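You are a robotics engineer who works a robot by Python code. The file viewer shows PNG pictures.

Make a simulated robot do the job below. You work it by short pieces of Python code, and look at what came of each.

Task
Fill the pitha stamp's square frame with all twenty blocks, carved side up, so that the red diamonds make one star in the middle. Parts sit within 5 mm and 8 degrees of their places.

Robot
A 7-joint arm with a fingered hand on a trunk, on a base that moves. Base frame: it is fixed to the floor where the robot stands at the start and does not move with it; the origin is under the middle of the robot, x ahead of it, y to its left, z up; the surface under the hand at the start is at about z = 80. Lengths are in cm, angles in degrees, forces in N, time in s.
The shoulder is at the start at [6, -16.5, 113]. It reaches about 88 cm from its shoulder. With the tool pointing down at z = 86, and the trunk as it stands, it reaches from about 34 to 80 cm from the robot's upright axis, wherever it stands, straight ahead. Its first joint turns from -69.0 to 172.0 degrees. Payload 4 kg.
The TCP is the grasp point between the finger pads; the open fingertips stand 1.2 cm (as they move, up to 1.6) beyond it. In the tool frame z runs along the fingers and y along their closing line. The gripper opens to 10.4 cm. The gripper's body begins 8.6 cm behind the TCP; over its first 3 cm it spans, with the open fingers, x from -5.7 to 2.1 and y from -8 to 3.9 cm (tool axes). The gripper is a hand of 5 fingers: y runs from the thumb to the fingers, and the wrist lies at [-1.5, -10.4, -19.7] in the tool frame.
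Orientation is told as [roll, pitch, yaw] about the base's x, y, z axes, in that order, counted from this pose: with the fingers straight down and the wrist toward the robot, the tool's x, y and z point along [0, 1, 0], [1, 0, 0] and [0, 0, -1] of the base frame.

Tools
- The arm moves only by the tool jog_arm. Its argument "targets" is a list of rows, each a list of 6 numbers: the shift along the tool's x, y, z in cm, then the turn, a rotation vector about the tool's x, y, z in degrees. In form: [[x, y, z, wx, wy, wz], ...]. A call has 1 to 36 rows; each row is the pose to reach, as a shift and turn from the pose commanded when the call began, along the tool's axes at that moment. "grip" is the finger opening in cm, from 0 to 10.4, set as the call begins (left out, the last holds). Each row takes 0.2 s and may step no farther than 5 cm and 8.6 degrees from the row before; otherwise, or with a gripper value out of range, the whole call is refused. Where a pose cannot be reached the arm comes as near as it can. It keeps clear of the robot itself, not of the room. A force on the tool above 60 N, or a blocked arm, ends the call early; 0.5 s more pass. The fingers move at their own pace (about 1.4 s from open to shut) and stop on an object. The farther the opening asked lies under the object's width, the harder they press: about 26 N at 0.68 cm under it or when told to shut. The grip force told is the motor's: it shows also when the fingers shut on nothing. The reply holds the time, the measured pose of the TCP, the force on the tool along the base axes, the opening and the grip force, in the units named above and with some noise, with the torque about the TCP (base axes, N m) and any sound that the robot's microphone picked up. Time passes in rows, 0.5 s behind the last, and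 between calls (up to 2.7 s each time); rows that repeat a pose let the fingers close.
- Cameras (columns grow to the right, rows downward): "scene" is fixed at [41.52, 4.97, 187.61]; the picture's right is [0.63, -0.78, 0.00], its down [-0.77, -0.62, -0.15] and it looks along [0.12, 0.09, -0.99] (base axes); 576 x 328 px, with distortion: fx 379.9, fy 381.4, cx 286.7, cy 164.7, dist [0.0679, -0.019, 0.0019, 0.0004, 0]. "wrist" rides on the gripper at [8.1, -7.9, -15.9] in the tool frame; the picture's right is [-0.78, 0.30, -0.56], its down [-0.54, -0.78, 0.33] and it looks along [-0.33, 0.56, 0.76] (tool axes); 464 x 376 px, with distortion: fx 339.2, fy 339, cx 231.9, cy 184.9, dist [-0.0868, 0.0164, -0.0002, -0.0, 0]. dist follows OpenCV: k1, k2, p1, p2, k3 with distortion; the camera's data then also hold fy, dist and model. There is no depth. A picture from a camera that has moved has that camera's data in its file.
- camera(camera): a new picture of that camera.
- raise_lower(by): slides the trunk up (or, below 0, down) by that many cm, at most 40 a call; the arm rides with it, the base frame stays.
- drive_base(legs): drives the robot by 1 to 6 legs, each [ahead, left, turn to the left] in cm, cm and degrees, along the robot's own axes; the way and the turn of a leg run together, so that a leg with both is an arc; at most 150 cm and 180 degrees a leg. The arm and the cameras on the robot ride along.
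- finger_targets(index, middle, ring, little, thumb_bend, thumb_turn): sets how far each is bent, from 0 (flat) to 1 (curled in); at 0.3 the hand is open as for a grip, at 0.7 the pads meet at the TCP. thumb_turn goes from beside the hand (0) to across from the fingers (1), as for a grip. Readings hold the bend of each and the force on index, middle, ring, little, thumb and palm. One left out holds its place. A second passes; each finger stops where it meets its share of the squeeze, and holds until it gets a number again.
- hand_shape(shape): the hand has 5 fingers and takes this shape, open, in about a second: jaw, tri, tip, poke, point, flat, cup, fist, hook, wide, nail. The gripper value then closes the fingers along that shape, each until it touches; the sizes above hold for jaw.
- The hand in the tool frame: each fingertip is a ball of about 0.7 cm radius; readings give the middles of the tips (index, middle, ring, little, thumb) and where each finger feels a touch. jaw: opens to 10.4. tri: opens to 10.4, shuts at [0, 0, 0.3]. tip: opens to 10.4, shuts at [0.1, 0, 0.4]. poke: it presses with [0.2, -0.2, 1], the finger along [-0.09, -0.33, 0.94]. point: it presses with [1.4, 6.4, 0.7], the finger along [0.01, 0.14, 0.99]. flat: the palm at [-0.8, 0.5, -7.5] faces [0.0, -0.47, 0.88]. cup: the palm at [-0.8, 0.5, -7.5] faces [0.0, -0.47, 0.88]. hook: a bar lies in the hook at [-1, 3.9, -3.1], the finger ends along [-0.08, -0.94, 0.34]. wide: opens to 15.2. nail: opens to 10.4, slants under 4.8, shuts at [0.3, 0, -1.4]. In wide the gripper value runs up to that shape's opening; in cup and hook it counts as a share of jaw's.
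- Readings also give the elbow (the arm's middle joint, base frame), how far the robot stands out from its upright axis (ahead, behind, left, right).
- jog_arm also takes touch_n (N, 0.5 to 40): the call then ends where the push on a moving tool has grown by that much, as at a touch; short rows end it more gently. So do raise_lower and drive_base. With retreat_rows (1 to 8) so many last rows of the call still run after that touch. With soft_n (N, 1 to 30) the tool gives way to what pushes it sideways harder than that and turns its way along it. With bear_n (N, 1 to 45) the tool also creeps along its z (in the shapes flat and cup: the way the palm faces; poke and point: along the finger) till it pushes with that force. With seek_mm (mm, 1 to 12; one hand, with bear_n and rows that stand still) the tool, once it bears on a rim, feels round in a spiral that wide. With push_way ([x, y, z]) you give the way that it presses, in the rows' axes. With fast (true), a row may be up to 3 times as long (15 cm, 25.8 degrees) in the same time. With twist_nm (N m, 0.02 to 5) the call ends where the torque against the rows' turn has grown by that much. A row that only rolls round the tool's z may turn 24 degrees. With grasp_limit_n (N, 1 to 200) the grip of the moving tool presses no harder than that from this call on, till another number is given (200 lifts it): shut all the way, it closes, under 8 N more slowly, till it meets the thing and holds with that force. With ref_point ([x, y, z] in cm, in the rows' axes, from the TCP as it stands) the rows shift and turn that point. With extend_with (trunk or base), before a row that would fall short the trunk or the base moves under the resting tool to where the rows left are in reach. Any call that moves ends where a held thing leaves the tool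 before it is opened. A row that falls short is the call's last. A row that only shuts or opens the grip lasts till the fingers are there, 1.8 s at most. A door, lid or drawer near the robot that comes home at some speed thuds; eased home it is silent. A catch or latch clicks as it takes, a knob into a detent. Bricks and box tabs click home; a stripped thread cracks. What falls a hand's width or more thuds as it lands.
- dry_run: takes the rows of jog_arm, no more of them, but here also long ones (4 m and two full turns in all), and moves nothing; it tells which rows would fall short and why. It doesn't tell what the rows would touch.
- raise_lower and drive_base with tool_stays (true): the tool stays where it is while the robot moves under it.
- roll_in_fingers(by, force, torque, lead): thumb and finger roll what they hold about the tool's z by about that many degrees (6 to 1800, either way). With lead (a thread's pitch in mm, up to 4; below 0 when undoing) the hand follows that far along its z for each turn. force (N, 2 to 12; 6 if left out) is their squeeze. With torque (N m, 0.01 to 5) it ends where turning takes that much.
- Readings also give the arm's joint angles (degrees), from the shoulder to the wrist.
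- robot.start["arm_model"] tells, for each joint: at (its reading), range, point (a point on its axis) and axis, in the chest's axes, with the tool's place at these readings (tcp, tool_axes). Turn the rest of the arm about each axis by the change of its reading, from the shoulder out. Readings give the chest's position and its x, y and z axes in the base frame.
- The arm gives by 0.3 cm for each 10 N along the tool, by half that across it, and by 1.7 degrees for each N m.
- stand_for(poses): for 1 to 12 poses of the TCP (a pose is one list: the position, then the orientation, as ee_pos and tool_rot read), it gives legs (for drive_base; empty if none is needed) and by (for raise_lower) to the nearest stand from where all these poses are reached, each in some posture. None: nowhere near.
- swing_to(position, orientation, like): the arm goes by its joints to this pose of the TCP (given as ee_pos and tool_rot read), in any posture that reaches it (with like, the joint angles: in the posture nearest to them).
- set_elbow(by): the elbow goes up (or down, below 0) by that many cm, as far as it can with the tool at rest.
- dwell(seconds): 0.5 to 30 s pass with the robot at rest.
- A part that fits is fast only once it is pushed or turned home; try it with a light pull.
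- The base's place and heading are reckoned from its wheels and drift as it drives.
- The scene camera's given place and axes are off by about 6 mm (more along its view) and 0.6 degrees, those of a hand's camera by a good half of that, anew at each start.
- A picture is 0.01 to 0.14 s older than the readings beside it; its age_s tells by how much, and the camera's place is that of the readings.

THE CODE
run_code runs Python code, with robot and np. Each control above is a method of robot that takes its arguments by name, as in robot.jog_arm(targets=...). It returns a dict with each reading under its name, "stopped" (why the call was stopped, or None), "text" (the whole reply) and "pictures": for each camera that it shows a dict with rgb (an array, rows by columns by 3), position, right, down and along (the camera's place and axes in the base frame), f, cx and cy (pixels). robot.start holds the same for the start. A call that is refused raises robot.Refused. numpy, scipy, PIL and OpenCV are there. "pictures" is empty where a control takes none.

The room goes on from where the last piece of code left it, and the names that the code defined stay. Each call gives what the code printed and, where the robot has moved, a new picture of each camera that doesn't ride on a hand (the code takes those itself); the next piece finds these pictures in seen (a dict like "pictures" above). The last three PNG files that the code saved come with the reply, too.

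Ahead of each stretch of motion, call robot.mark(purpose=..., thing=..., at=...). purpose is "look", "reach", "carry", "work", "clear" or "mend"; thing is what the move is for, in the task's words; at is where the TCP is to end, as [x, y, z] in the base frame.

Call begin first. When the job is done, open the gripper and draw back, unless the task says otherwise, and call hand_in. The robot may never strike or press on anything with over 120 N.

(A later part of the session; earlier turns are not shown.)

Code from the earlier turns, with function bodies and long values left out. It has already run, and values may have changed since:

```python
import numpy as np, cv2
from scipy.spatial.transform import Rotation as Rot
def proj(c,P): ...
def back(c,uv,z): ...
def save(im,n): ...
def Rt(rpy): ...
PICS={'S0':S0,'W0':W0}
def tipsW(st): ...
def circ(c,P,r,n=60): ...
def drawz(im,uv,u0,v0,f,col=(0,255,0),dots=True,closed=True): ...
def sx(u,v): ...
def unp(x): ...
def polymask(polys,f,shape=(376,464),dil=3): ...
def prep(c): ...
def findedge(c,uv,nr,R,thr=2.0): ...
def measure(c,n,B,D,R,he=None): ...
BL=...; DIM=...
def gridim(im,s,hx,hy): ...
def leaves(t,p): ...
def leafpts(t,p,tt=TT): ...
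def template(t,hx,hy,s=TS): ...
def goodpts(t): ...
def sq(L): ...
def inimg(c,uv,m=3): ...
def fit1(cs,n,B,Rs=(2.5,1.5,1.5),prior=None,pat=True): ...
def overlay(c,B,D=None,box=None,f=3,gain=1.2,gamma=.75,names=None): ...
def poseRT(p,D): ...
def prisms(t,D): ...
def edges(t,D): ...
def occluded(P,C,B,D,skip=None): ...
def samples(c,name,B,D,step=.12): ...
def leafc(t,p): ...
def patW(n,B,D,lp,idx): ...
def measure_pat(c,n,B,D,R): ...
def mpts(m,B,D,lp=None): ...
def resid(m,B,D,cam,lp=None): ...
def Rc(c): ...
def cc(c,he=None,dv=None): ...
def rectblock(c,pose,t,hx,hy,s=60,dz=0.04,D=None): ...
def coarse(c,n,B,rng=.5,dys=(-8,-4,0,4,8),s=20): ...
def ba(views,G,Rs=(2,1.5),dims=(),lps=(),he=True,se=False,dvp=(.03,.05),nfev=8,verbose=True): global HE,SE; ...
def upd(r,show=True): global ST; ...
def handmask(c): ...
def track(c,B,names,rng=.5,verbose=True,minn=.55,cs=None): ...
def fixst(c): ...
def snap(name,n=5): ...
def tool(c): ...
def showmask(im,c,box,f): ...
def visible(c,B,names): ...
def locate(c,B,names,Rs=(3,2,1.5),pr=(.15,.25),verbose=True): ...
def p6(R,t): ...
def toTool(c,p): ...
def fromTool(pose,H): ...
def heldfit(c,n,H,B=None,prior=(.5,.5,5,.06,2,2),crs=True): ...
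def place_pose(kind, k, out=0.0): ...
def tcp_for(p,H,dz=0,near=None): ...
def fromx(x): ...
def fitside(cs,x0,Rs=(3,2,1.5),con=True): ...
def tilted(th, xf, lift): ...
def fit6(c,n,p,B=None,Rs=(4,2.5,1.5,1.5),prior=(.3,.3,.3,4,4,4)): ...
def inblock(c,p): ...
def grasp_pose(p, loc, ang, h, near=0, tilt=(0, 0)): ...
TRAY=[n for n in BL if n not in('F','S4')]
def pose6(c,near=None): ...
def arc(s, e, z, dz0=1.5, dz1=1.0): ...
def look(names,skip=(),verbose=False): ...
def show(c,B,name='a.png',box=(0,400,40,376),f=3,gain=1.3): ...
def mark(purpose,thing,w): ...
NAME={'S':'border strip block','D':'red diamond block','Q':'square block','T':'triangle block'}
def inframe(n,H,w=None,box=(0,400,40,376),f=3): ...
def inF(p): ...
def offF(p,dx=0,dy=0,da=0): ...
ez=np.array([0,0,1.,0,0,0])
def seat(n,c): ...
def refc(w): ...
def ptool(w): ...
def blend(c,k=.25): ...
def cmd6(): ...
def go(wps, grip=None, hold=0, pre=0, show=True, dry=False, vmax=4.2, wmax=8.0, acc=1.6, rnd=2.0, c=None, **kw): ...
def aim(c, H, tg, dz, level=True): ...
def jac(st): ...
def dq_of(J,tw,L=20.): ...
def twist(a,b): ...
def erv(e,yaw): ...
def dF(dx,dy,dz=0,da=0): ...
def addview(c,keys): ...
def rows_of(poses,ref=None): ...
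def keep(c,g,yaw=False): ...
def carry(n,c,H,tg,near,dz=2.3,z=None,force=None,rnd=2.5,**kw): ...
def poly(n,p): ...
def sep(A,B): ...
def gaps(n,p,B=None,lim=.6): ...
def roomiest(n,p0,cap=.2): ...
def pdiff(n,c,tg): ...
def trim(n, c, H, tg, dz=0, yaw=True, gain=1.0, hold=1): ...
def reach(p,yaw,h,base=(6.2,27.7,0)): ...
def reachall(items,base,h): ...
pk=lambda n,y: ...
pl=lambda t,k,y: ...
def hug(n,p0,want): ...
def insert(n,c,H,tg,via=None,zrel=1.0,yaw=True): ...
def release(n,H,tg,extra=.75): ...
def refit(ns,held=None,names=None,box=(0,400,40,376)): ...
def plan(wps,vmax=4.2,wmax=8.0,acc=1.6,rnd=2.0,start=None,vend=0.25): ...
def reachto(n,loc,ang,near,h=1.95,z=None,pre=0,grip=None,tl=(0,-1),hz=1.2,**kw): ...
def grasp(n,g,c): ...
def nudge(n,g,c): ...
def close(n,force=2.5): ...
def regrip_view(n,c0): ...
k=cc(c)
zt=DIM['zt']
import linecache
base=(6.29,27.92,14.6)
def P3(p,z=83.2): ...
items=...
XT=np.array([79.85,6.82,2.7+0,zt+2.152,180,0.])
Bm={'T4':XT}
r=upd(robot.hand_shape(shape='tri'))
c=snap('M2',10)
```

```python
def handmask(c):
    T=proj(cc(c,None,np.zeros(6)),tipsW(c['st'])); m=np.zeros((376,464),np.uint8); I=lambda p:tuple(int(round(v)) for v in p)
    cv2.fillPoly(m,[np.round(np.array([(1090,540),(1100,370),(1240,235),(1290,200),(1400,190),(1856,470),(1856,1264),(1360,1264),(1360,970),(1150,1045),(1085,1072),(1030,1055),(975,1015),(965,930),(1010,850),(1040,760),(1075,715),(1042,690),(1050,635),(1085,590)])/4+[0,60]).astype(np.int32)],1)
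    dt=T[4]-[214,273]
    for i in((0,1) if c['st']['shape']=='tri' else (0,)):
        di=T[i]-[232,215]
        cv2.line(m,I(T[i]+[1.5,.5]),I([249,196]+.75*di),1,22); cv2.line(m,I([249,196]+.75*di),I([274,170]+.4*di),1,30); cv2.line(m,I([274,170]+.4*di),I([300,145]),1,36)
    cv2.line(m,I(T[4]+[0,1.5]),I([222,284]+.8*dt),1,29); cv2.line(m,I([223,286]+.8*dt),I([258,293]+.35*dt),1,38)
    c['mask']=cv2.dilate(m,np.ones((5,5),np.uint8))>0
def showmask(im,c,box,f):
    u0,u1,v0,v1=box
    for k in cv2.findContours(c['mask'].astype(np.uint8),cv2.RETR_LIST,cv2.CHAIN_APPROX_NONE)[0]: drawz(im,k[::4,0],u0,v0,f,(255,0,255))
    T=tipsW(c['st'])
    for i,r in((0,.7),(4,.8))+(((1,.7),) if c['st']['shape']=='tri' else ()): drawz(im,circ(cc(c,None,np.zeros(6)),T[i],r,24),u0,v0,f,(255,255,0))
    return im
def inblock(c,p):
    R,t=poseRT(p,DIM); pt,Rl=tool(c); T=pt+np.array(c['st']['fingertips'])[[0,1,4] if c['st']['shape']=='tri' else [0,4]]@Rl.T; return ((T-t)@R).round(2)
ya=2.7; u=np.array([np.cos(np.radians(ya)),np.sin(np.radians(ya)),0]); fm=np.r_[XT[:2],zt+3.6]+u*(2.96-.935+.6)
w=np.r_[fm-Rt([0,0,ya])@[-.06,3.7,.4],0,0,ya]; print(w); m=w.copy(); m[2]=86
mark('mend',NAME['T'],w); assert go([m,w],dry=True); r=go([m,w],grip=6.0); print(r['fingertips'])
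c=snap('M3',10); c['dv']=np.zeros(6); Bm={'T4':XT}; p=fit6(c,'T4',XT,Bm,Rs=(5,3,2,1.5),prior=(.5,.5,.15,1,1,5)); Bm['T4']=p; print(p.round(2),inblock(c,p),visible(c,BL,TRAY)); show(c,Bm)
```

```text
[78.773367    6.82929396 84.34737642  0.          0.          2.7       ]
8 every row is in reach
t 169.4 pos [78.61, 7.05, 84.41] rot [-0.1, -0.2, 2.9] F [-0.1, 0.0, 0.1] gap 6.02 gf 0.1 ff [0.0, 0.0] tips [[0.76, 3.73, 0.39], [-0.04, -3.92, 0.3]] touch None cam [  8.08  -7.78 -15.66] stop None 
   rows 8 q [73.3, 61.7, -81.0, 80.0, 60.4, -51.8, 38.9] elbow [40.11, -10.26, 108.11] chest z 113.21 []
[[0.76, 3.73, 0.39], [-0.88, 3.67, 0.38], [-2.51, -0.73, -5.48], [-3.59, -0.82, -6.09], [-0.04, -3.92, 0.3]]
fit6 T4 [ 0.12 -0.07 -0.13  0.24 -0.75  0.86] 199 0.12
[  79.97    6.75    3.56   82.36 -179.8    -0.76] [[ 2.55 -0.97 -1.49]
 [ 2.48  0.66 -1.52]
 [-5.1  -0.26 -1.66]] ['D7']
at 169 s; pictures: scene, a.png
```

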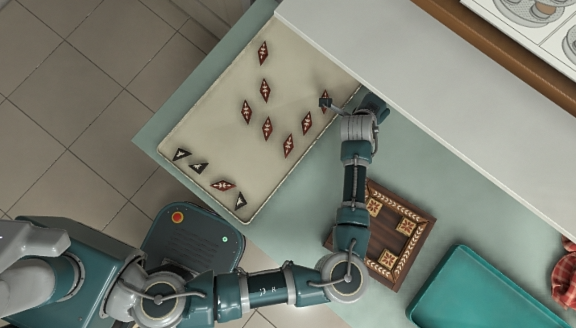

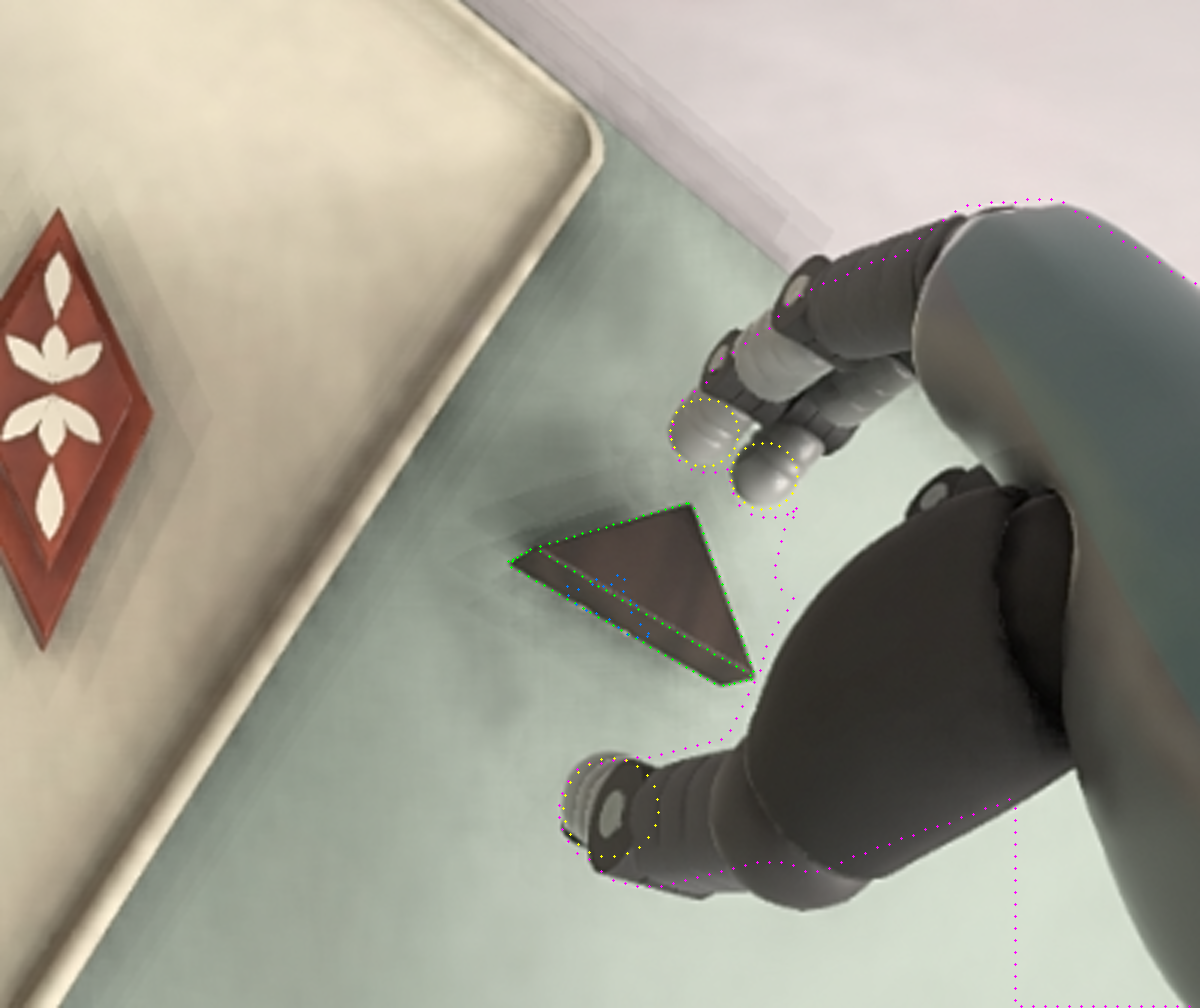

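```python
XT=p.copy(); R_,t_=poseRT(XT,DIM); ya=XT[2]; u=np.array([np.cos(np.radians(ya)),np.sin(np.radians(ya)),0]); piv=np.r_[t_[:2],t_[2]-2.1]-u*.55
s=pose6(c); FM=np.mean(np.array(c['st']['fingertips'])[:2],0); FM[0]=-.06
def fw(pt): return np.r_[pt-Rt(s[3:])@FM,s[3:]]
path=[(3.1,2.6),(3.05,1.5),(2.6,1.5)]+[(3*np.cos(np.radians(30+a)),3*np.sin(np.radians(30+a))) for a in(10,20,30,38)]
W=[fw(piv+u*a+[0,0,b]) for a,b in path]; print(np.round(W,2))
mark('mend',NAME['T'],W[-1]); r=go(W,c=c,rnd=.25,vmax=.5,acc=.5)
c=snap('M4',10); c['dv']=np.zeros(6); show(c,{})
```

```text
[[78.81  6.78 83.24 -0.32 -0.21  2.93]
 [78.76  6.78 82.14 -0.32 -0.21  2.93]
 [78.31  6.75 82.14 -0.32 -0.21  2.93]
 [78.01  6.73 82.56 -0.32 -0.21  2.93]
 [77.64  6.71 82.93 -0.32 -0.21  2.93]
 [77.22  6.68 83.23 -0.32 -0.21  2.93]
 [76.84  6.66 83.42 -0.32 -0.21  2.93]]
t 171.7 pos [76.79, 6.57, 83.53] rot [-0.1, -0.3, 2.9] F [0.3, -0.2, 0.0] gap 6.02 gf 0.2 ff [0.1, 0.0] tips [[0.76, 3.73, 0.39], [-0.04, -3.92, 0.3]] touch None cam [  8.11  -7.87 -15.85] stop None 
   rows 10 q [71.4, 64.6, -80.6, 84.5, 58.5, -51.4, 41.7] elbow [38.98, -11.26, 108.19] chest z 113.21 []
at 172 s; pictures: scene, a.png
```

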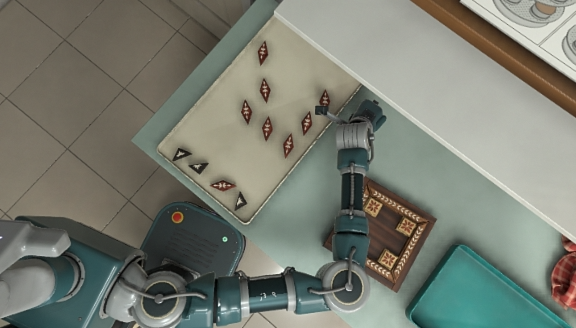

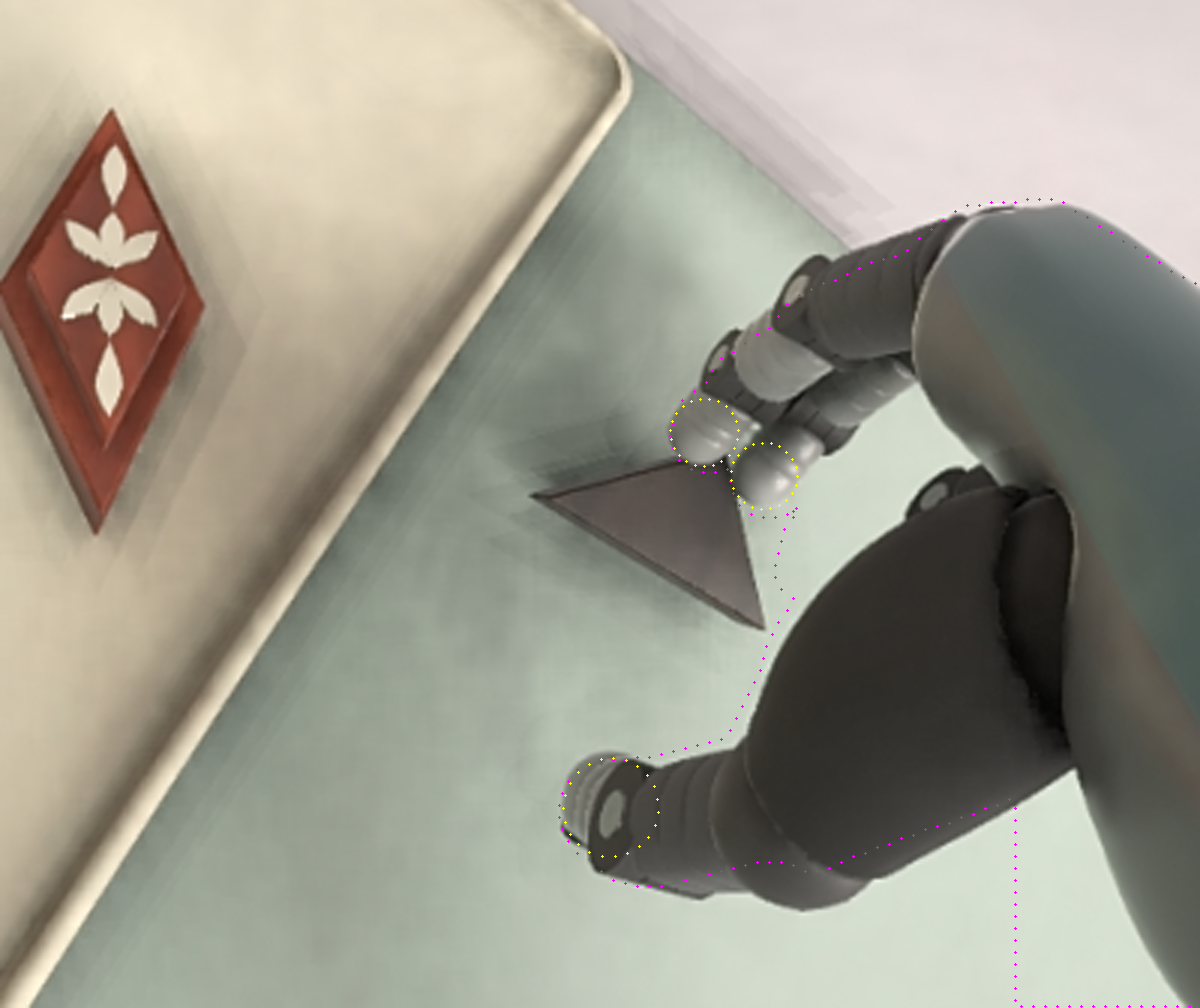

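```python
c=snap('M4',10); c['dv']=np.zeros(6)
v_=np.cross([0,0,1],u)
def rolled(th,dx=0):
    Q=Rot.from_rotvec(-v_*np.radians(th)).as_matrix(); return p6(Q@R_,piv+Q@(t_-piv)+u*dx)
best=[]
for th in(10,16,22,28):
    for dx in(0,-.3,-.6):
        p=fit6(c,'T4',rolled(th,dx),{},Rs=(6,4,2.5,1.5),prior=(.5,.5,.3,5,8,5)); m=measure(c,'T4',{'T4':p},DIM,1.5); best.append((m['w'].sum(),p)); print(th,dx,p.round(2),round(m['w'].sum(),1))
p=max(best,key=lambda b:b[0])[1]; print(p.round(2),inblock(c,p)); show(c,{'T4':p},box=(140,320,110,290),f=6,gain=1.5)
Rp,tp=poseRT(p,DIM); print('pivot edge',(tp+Rp@[-.55,0,2.05]).round(2),piv.round(2))
```

```text
fit6 T4 [-0.16  0.14 -0.2   1.95  4.61  1.61] 137 0.13
10 0 [  79.44    6.87    4.83   82.23 -177.49   -6.31] 64.8
fit6 T4 [-0.35 -0.05 -0.2  -0.23 -8.37 -0.47] 213 0.1
10 -0.3 [ 78.95   6.66   3.29  82.23 179.45 -19.11] 129.8
fit6 T4 [-0.06 -0.03 -0.17 -0.04 -8.4  -0.39] 213 0.1
10 -0.6 [ 78.94   6.67   3.32  82.25 179.64 -19.14] 129.5
fit6 T4 [-0.2   0.22 -0.07  1.26  0.37  0.64] 154 0.07
16 0 [  79.16    6.93    3.82   82.37 -178.46  -16.47] 67.5
fit6 T4 [-0.13 -0.03 -0.18 -0.35 -2.45 -0.4 ] 213 0.1
16 -0.3 [ 78.93   6.67   3.32  82.26 179.68 -19.19] 129.5
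fit6 T4 [-0.07  0.02 -0.05 -2.63 -7.15 -1.03] 214 0.18
16 -0.6 [ 78.7    6.69   3.67  82.39 176.93 -23.73] 74.9
fit6 T4 [-0.18 -0.02 -0.21 -0.88 -3.64  0.3 ] 189 0.07
22 0 [ 78.97   6.68   4.38  82.21 178.97 -26.33] 82.9
fit6 T4 [-0.16  0.02 -0.   -2.63 -1.65 -0.99] 214 0.14
22 -0.3 [ 78.68   6.71   3.76  82.42 177.23 -24.24] 102.5
fit6 T4 [ 0.14  0.05 -0.02 -3.7  -1.54 -1.55] 214 0.17
22 -0.6 [ 78.68   6.71   3.65  82.4  176.08 -24.07] 74.4
fit6 T4 [ 0.03 -0.04 -0.15 -1.1   9.43 -0.46] 213 0.09
28 0 [ 78.95   6.65   3.33  82.22 179.63 -19.28] 130.0
fit6 T4 [ 0.06  0.03  0.02 -3.63  3.82 -1.53] 214 0.15
28 -0.3 [ 78.68   6.7    3.73  82.4  176.42 -24.71] 83.2
fit6 T4 [ 0.35  0.07  0.03 -4.49  4.07 -1.97] 214 0.16
28 -0.6 [ 78.68   6.72   3.71  82.4  175.48 -24.41] 73.7
[ 78.95   6.65   3.33  82.22 179.63 -19.28] [[ 1.83 -0.71 -0.38]
 [ 1.77  0.93 -0.41]
 [-5.38  0.04 -2.95]]
pivot edge [79.11  6.64 80.11] [79.42  6.72 80.26]
at 172 s; pictures: a.png
```

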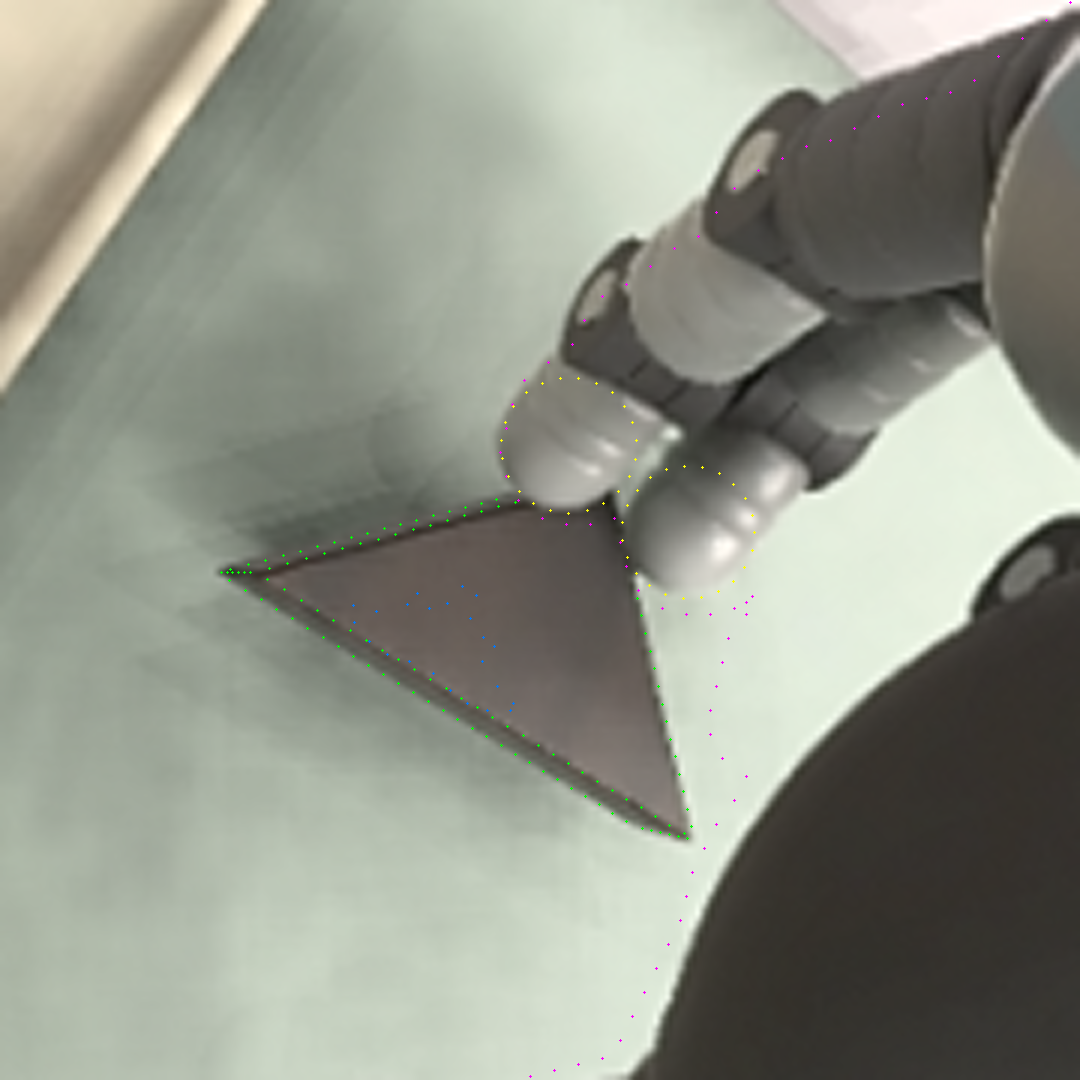

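```python
s=cmd6(); w=s+np.r_[-u*.9,0,0,0]+ez*.1; mark('mend',NAME['T'],w); r=go([w],vmax=.4,acc=.4,hold=1)
c=snap('M5',10); c['dv']=np.zeros(6); show(c,{})
```

```text
t 172.6 pos [76.08, 6.74, 83.55] rot [-0.2, -0.3, 2.9] F [-0.8, 0.5, 0.1] gap 6.0 gf 0.1 ff [0.0, 0.0] tips [[0.87, 3.71, 0.47], [-0.04, -3.92, 0.3]] touch None cam [  7.95  -7.97 -15.69] stop None 
   rows 4 q [71.1, 65.7, -80.5, 86.7, 57.7, -51.9, 42.9] elbow [38.2, -12.07, 108.58] chest z 113.21 []
at 173 s; pictures: scene, a.png
```

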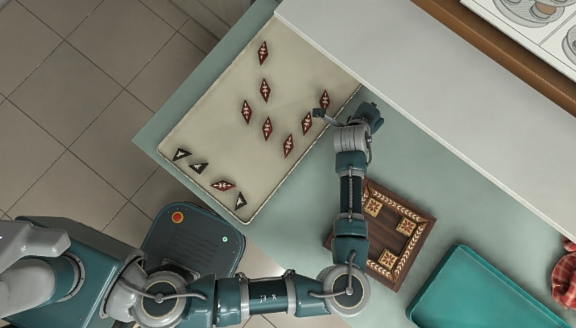

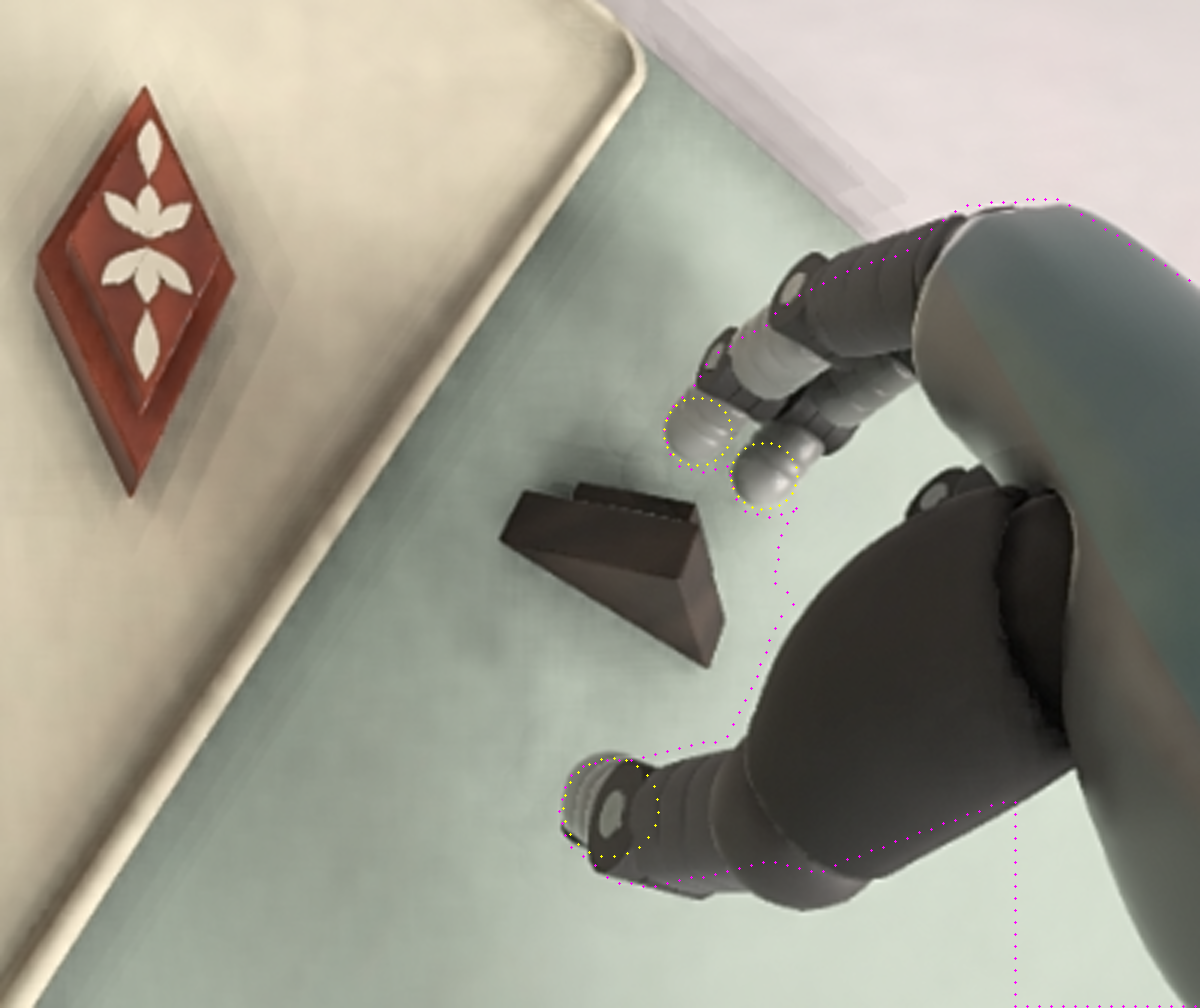

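```python
c=snap('M5',10); c['dv']=np.zeros(6)
Q=Rot.from_rotvec(-v_*np.pi/2).as_matrix(); best=[]
for dx in(-.3,0,.3):
  for dy in (-.2,.2):
    p0=p6(Q@R_,np.r_[(piv-u*(2.3+dx)+v_*dy)[:2],piv[2]+.935])
    p=fit6(c,'T4',p0,{},Rs=(6,4,2.5,1.5),prior=(.5,.5,.2,2,2,5)); m=measure(c,'T4',{'T4':p},DIM,1.5); best.append((m['w'].sum(),p)); print(dx,round(m['w'].sum(),1),poseRT(p,DIM)[1].round(2),poseRT(p,DIM)[0][:,2].round(3))
p=max(best,key=lambda b:b[0])[1]; print(inblock(c,p)); show(c,{'T4':p},box=(140,320,110,290),f=6,gain=1.5)
```

```text
fit6 T4 [-0.33 -0.1  -0.04  0.86 -0.01  0.01] 134 0.14
-0.3 62.8 [77.11  6.3  81.16] [0.998 0.066 0.014]
fit6 T4 [ 0.31  0.05  0.01  0.88  1.16 -1.17] 159 0.12
-0.3 72.4 [77.72  6.85 81.21] [ 0.999  0.045 -0.006]
fit6 T4 [-0.02  0.01 -0.02  1.73  0.1   3.53] 153 0.19
0 69.6 [77.12  6.38 81.18] [0.992 0.127 0.014]
fit6 T4 [ 0.02 -0.14  0.    0.98  1.81 14.56] 175 0.22
0 82.6 [77.13  6.63 81.2 ] [ 0.949  0.314 -0.014]
fit6 T4 [-0.28  0.32 -0.29  0.36  0.03 -1.83] 268 0.11
0.3 188.1 [76.56  6.67 80.91] [0.999 0.034 0.013]
fit6 T4 [-0.26 -0.08 -0.29  0.35  0.03 -1.84] 267 0.12
0.3 188.1 [76.56  6.68 80.91] [0.999 0.034 0.013]
[[ 1.96 -0.84  3.13]
 [ 2.06  0.91  3.12]
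 [ 2.22  0.2  -4.48]]
at 173 s; pictures: a.png
```

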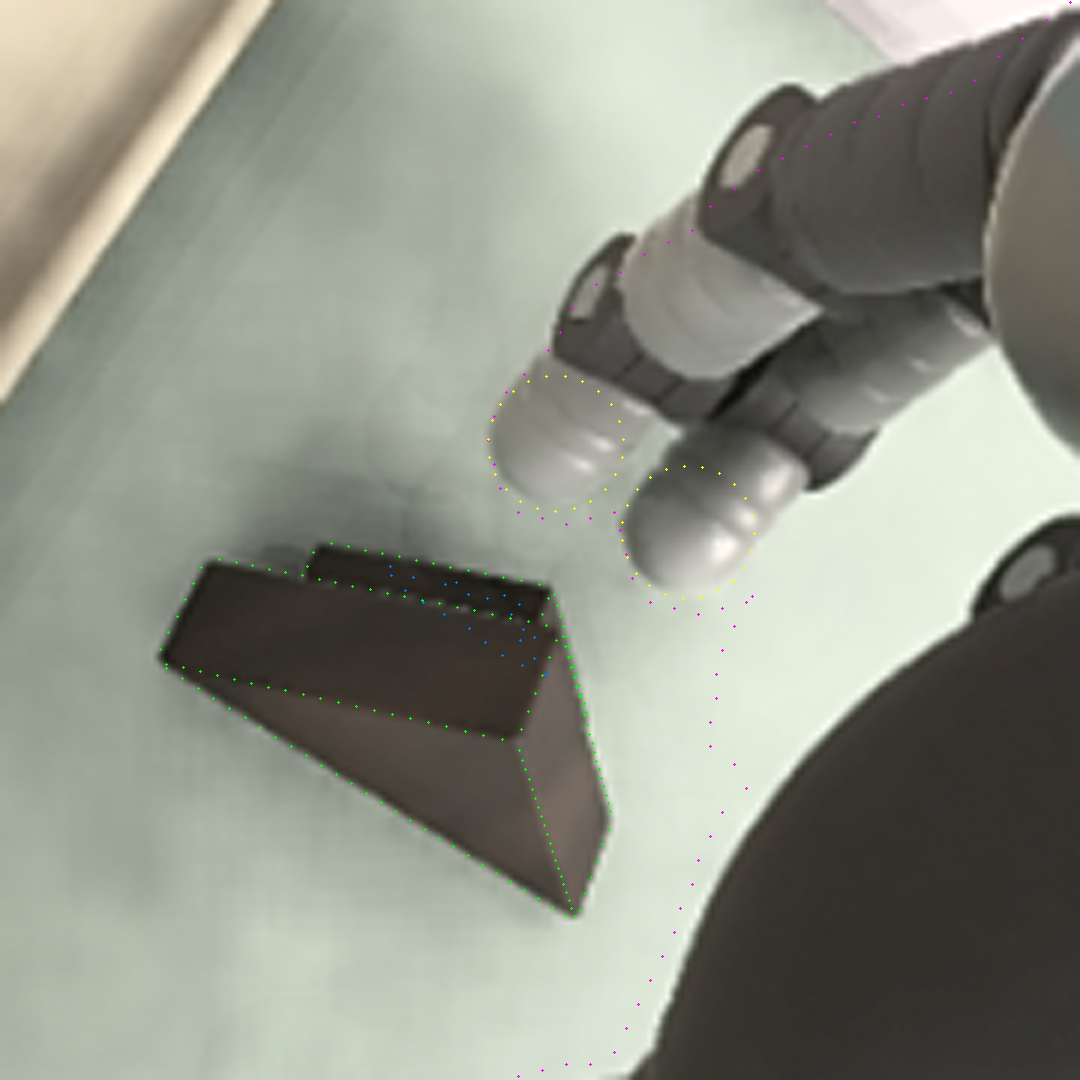

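```python
Rp,tp=poseRT(p,DIM); d=tp-cc(c)['position']; tp=tp-d/d[2]*(-.2); print(tp)
u=Rp[:,2].copy(); u[2]=0; u/=np.linalg.norm(u); piv=tp-[0,0,.935]
s=pose6(c); FM=np.array([.82,3.72,.42])
path=[(3.15,2.0),(2.8,2.0),(2.21,2.57),(1.52,2.97),(.76,3.2),(.24,3.25),(-.3,3.25)]
W=[fw(piv+u*a+[0,0,b]) for a,b in path]; print(np.round(W,2),s.round(2))
mark('mend',NAME['T'],W[-1]); r=go(W,c=c,rnd=.25,vmax=.5,acc=.5)
c=snap('M6',10); c['dv']=np.zeros(6); show(c,{})
```

```text
[76.45617412  6.75627889 81.11081055]
[[75.93  5.86 82.59 -0.15 -0.12  2.9 ]
 [75.58  5.84 82.59 -0.15 -0.12  2.9 ]
 [74.99  5.82 83.16 -0.15 -0.12  2.9 ]
 [74.3   5.8  83.56 -0.15 -0.12  2.9 ]
 [73.54  5.78 83.79 -0.15 -0.12  2.9 ]
 [73.02  5.76 83.84 -0.15 -0.12  2.9 ]
 [72.48  5.74 83.84 -0.15 -0.12  2.9 ]] [75.97  6.55 83.38 -0.15 -0.12  2.9 ]
t 175.3 pos [72.53, 5.83, 84.08] rot [-0.1, -0.2, 2.9] F [-0.4, 0.1, -0.3] gap 6.02 gf 0.1 ff [0.0, 0.1] tips [[0.8, 3.71, 0.39], [-0.04, -3.92, 0.3]] touch None cam [  8.1   -7.95 -15.82] stop None 
   rows 10 q [69.5, 71.5, -79.9, 95.3, 56.0, -52.7, 46.4] elbow [35.62, -13.88, 109.13] chest z 113.21 []
at 175 s; pictures: scene, a.png
```

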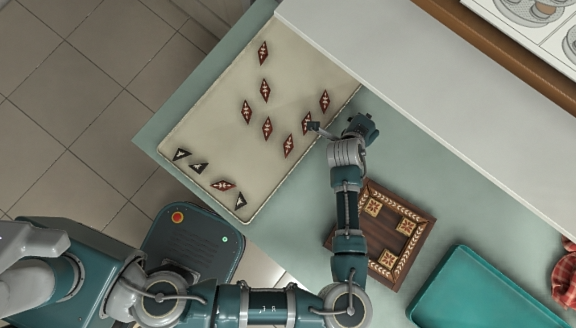

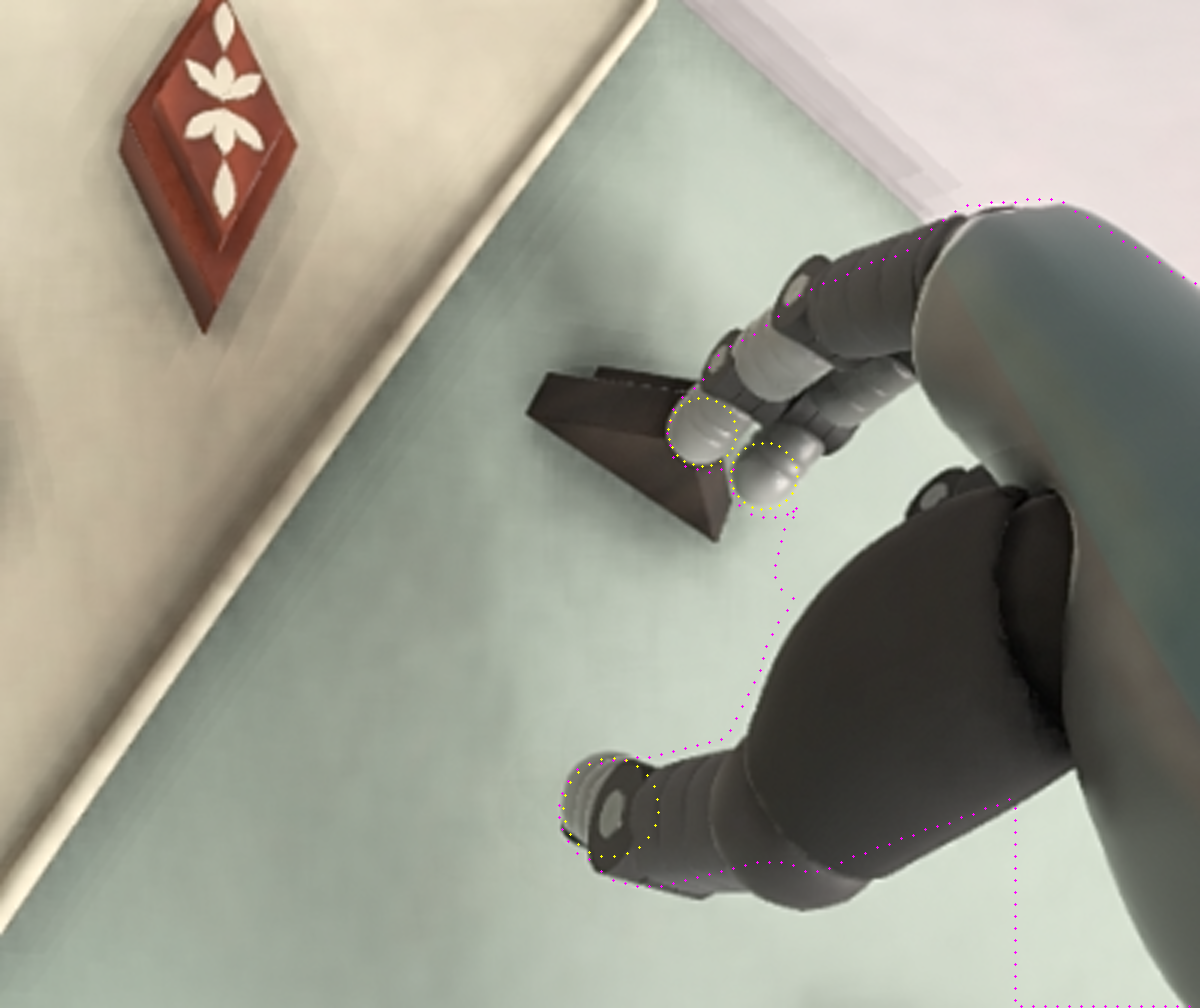

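```python
c=snap('M6',10); locate(c,BL,['D7','D6']); best=[]; Ps=p6(Rp,tp)
for dx in(0,.3,.6,.9):
    p0=p6(Rp,tp-u*dx)
    p=fit6(c,'T4',p0,{},Rs=(6,4,2.5,1.5),prior=(.5,.5,.2,2,2,5)); m=measure(c,'T4',{'T4':p},DIM,1.5); best.append((m['w'].sum(),p)); print(dx,round(m['w'].sum(),1),poseRT(p,DIM)[1].round(2),poseRT(p,DIM)[0][:,2].round(3))
p=max(best,key=lambda b:b[0])[1]; print(inblock(c,p),pose6(c)); show(c,{'T4':p},box=(140,320,110,290),f=6,gain=1.5)
c5=PICS['M5']; locate(c5,BL,['D7']); print(pose6(c5)); c3=PICS['M3']; locate(c3,BL,['D7'])
```

```text
loc ['D7'] dv [ 0.06 -0.03 -0.05 -0.05  0.01 -0.11] n 490 med 0.09
fit6 T4 [-0.09 -0.19 -0.12 -0.49 -0.1  -0.37] 197 0.1
0 142.7 [76.36  6.57 80.99] [1.    0.027 0.015]
fit6 T4 [ 0.2  -0.18 -0.11 -0.44 -0.08 -0.36] 199 0.11
0.3 142.7 [76.36  6.57 81.  ] [1.    0.027 0.014]
fit6 T4 [ 0.49 -0.17 -0.1  -0.38 -0.12 -0.33] 199 0.11
0.6 142.7 [76.35  6.57 81.01] [0.999 0.028 0.015]
fit6 T4 [ 0.35 -0.21  0.11  0.83 -0.2   3.54] 142 0.17
0.9 72.1 [75.9   6.52 81.22] [0.995 0.095 0.017]
[[ 2.65 -0.14 -0.11]
 [ 2.67  1.54 -0.12]
 [ 2.83  0.87 -7.72]] [72.53593488  5.72447585 84.02906496 -0.23478511 -0.17711607  2.80958794]
loc ['D7'] dv [ 0.12  0.05  0.07  0.02 -0.07 -0.1 ] n 491 med 0.1
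[76.09136417  6.60279324 83.44926195 -0.14022847 -0.19504168  2.80230842]
loc ['D7'] dv [ 0.01  0.02 -0.08 -0.03 -0.05 -0.07] n 370 med 0.1
at 175 s; pictures: a.png
```

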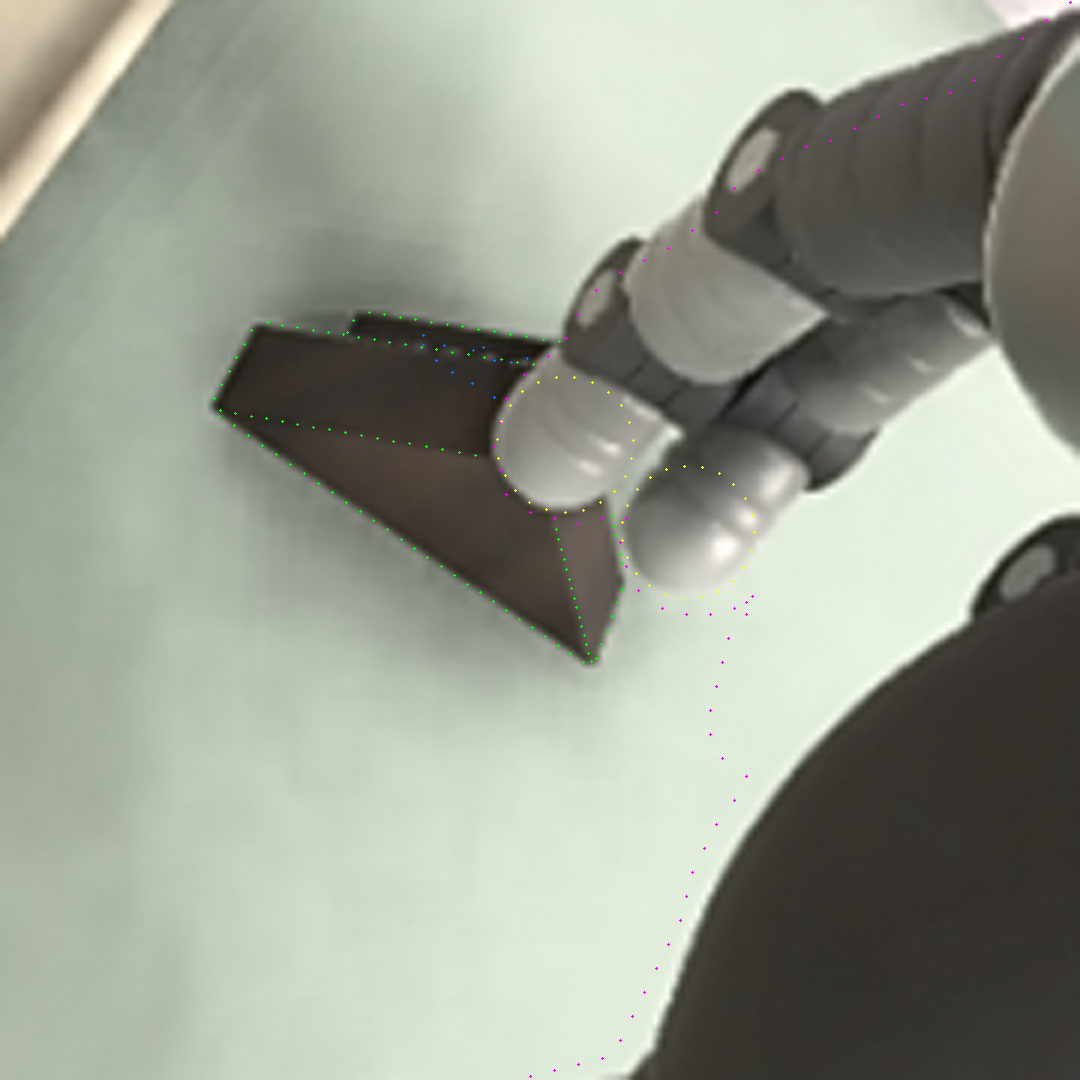

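```python
Rp,tp=poseRT(p,DIM); u=Rp[:,2].copy(); u[2]=0; u/=np.linalg.norm(u); piv=tp-[0,0,.935]
s=pose6(c); FM=np.array([.8,3.72,.4])
W=[fw(piv+u*a+[0,0,b]) for a,b in[(.2,4.1),(2.6,3.9),(3.3,3.0),(3.2,1.8)]]
mark('mend',NAME['T'],W[-1]); r=go(W,c=c,rnd=.5,vmax=1.5,acc=1.0)
c=snap('M7',10); locate(c,BL,['D7']); p=fit6(c,'T4',p,{},Rs=(4,2.5,1.5),prior=(.3,.3,.15,2,2,5)); print(inblock(c,p))
Rp,tp=poseRT(p,DIM); piv=tp-[0,0,.935]; s=pose6(c); tb=inblock(c,p)[0]
assert abs(tb[1])<.4 and 2.7<tb[2]<3.6 and .5<tb[0]<1.3
W=[fw(piv+u*a+[0,0,b]) for a,b in[(2.75,1.8),(2.25,2.25),(1.68,2.58),(1.06,2.8),(.6,2.87),(.25,2.9)]]
mark('mend',NAME['T'],W[-1]); r=go(W,c=c,rnd=.2,vmax=.45,acc=.5,hold=1)
c=snap('M8',10); locate(c,BL,['D7']); show(c,{})
```

```text
t 176.8 pos [75.92, 5.82, 82.3] rot [-0.1, -0.2, 2.9] F [0.1, 0.1, 0.3] gap 6.02 gf 0.2 ff [0.0, 0.0] tips [[0.8, 3.71, 0.39], [-0.04, -3.92, 0.3]] touch None cam [  8.17  -7.94 -15.68] stop None 
   rows 6 q [71.7, 66.3, -83.3, 85.9, 58.2, -49.3, 42.9] elbow [38.0, -12.14, 108.28] chest z 112.98 []
loc ['D7'] dv [ 0.12 -0.08 -0.02  0.04 -0.05 -0.15] n 467 med 0.09
fit6 T4 [ 0.03  0.02 -0.04  0.4   0.13  0.17] 266 0.1
[[ 0.75 -0.05  3.27]
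 [ 0.77  1.63  3.26]
 [ 0.92  0.94 -4.34]]
t 178.8 pos [72.7, 5.48, 83.39] rot [-0.1, -0.3, 3.0] F [-0.1, -0.2, -0.1] gap 6.02 gf 0.1 ff [0.1, 0.1] tips [[0.8, 3.71, 0.39], [-0.04, -3.92, 0.3]] touch None cam [  8.35  -7.78 -15.85] stop None 
   rows 9 q [71.2, 71.2, -82.6, 94.3, 56.3, -51.3, 46.5] elbow [35.81, -14.06, 109.23] chest z 112.98 []
loc ['D7'] dv [ 0.08 -0.07 -0.08 -0.08 -0.02 -0.15] n 491 med 0.08
at 179 s; pictures: scene, a.png
```

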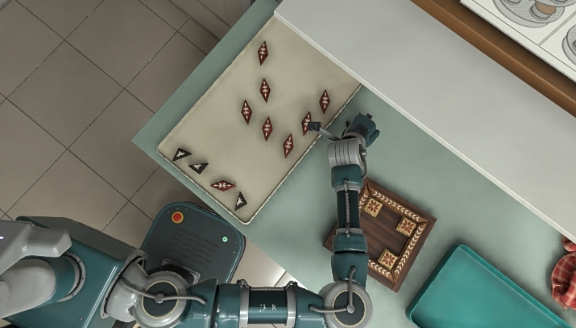

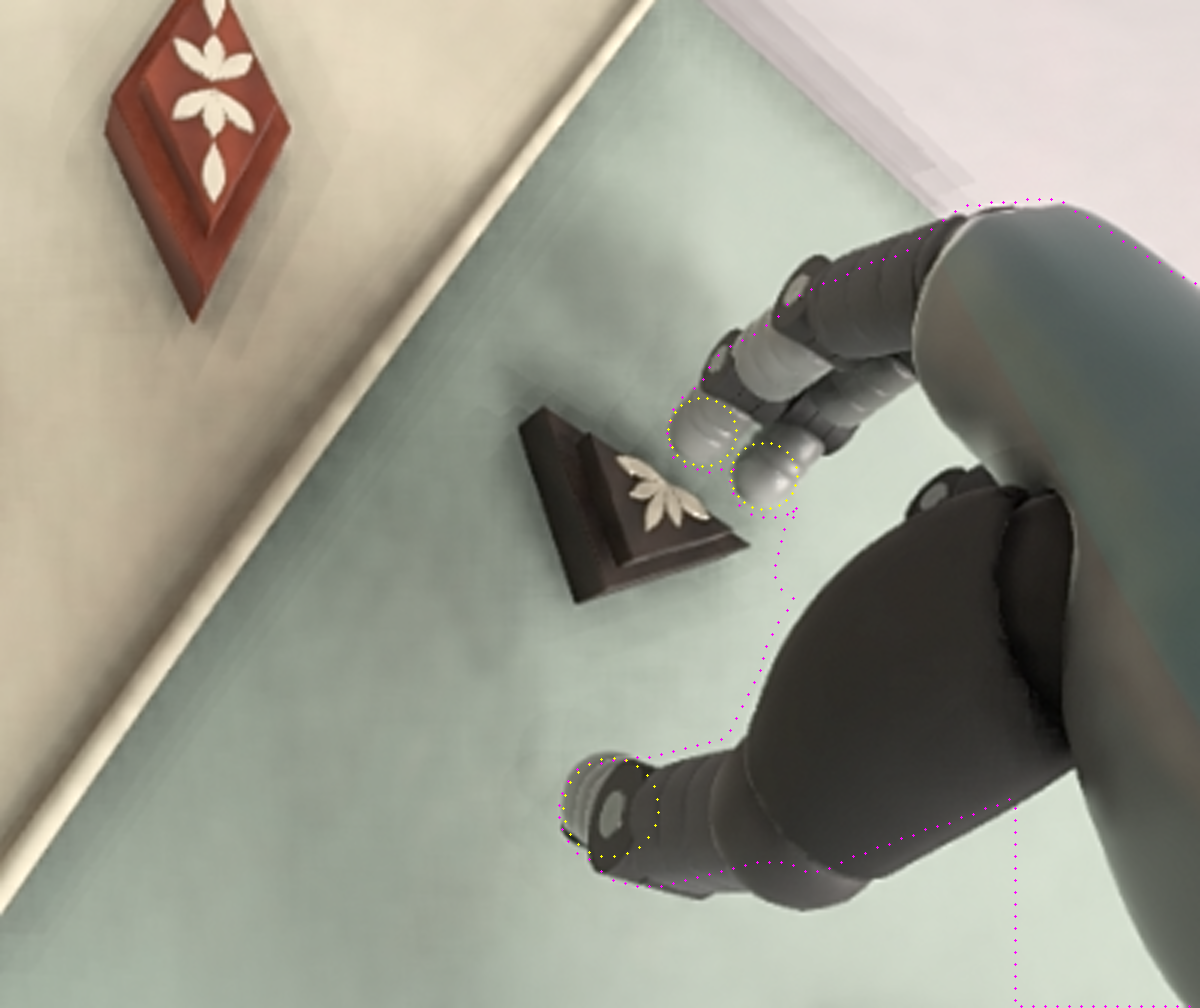

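```python
c=snap('M8',10); locate(c,BL,['D7'])
p0=np.r_[(piv-u*1.1)[:2],np.degrees(np.arctan2(u[1],u[0]))+180,80.1,0,0]; sc,p=coarse(c,'T4',{'T4':p0},.8,dys=(-12,-8,-4,0,4,8,12)); print(sc,p.round(2))
p=fit6(c,'T4',p,{},Rs=(4,2.5,1.5,1.5),prior=(.3,.3,.3,.2,.2,5)); print(p.round(2)); BL['T4']=p; show(c,{'T4':p},box=(140,320,110,290),f=6,gain=1.5)
PIN=np.array([0,-.07,.35]); TB=[.484,0]
g=grasp_pose(p,TB,180,1.15,near=3,tilt=(0,-1)); print(g,pose6(c),inblock(c,p))
```

```text
loc ['D7'] dv [ 0.08 -0.07 -0.08 -0.08 -0.02 -0.15] n 490 med 0.08
0.9216409254221452 [ 74.94   6.5  181.57  80.1    0.     0.  ]
fit6 T4 [-0.03  0.02  0.02 -0.02  0.    0.57] 343 0.1
[  74.92    6.51 -177.86   80.12    0.02   -0.  ]
[74.49792255  6.49924384 81.61880731  0.         -1.          2.13624044] [72.84414196  5.56021185 83.33042912 -0.32759934 -0.16913104  2.80590327] [[-1.59  0.04  2.83]
 [-1.57  1.72  2.85]
 [ 6.03  0.96  2.9 ]]
at 179 s; pictures: a.png
```

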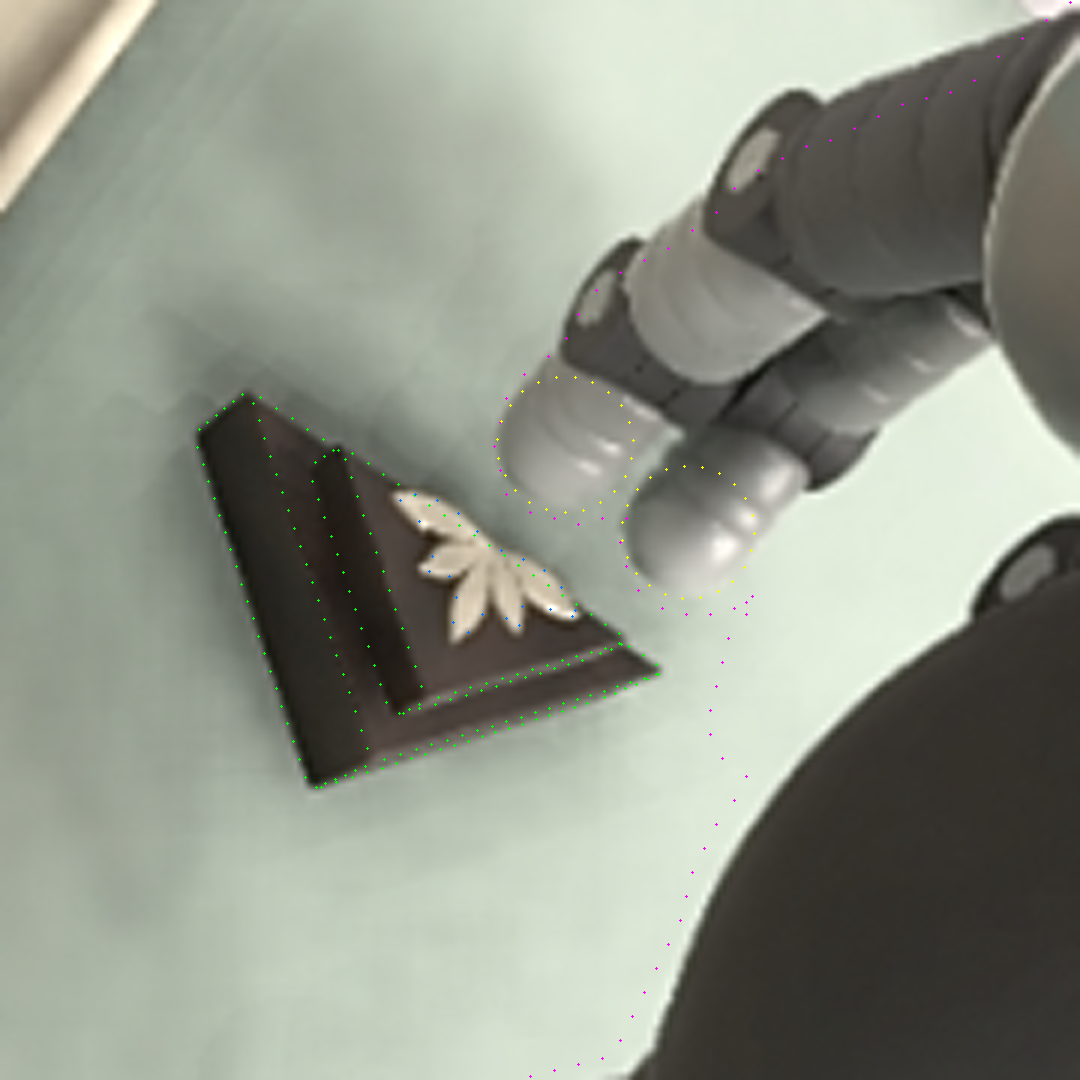

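```python
w=keep(c,g); m=w.copy(); m[2]=pose6(c)[2]-.1; mark('mend',NAME['T'],g)
r=go([m,w+ez*.85],c=c,rnd=.6,vmax=1.2,acc=1.0,show=False)
c=look(['T4','D7'],verbose=True); print(inblock(c,BL['T4']))
r=go([keep(c,g)],c=c,grip=3.6,vmax=.5,acc=.5,show=False)
c=look(['T4','D7'],verbose=True); print(inblock(c,BL['T4']),r['finger forces'],r['fingertips']); show(c,{'T4':BL['T4']},box=(140,320,110,290),f=6,gain=1.5)
```

```text
loc ['T4', 'D7'] dv [ 0.13 -0.04 -0.06 -0.05 -0.01 -0.16] n 825 med 0.09
[[-3.31 -0.85  2.14]
 [-3.29  0.83  2.15]
 [ 4.31  0.08  2.21]]
loc ['T4', 'D7'] dv [ 0.05 -0.01 -0.02 -0.04 -0.03 -0.11] n 780 med 0.08
[[-2.27 -0.82  1.14]
 [-2.1   0.88  1.14]
 [ 3.14 -0.    1.15]] [0.1, 0.0, 0.0, 0.1, 0.0, 0.0] [[0.77, 2.72, 0.38], [-0.93, 2.53, 0.39], [-2.52, -0.71, -5.61], [-3.69, -0.73, -6.26], [0.02, -2.7, 0.37]]
at 181 s; pictures: scene, a.png
```

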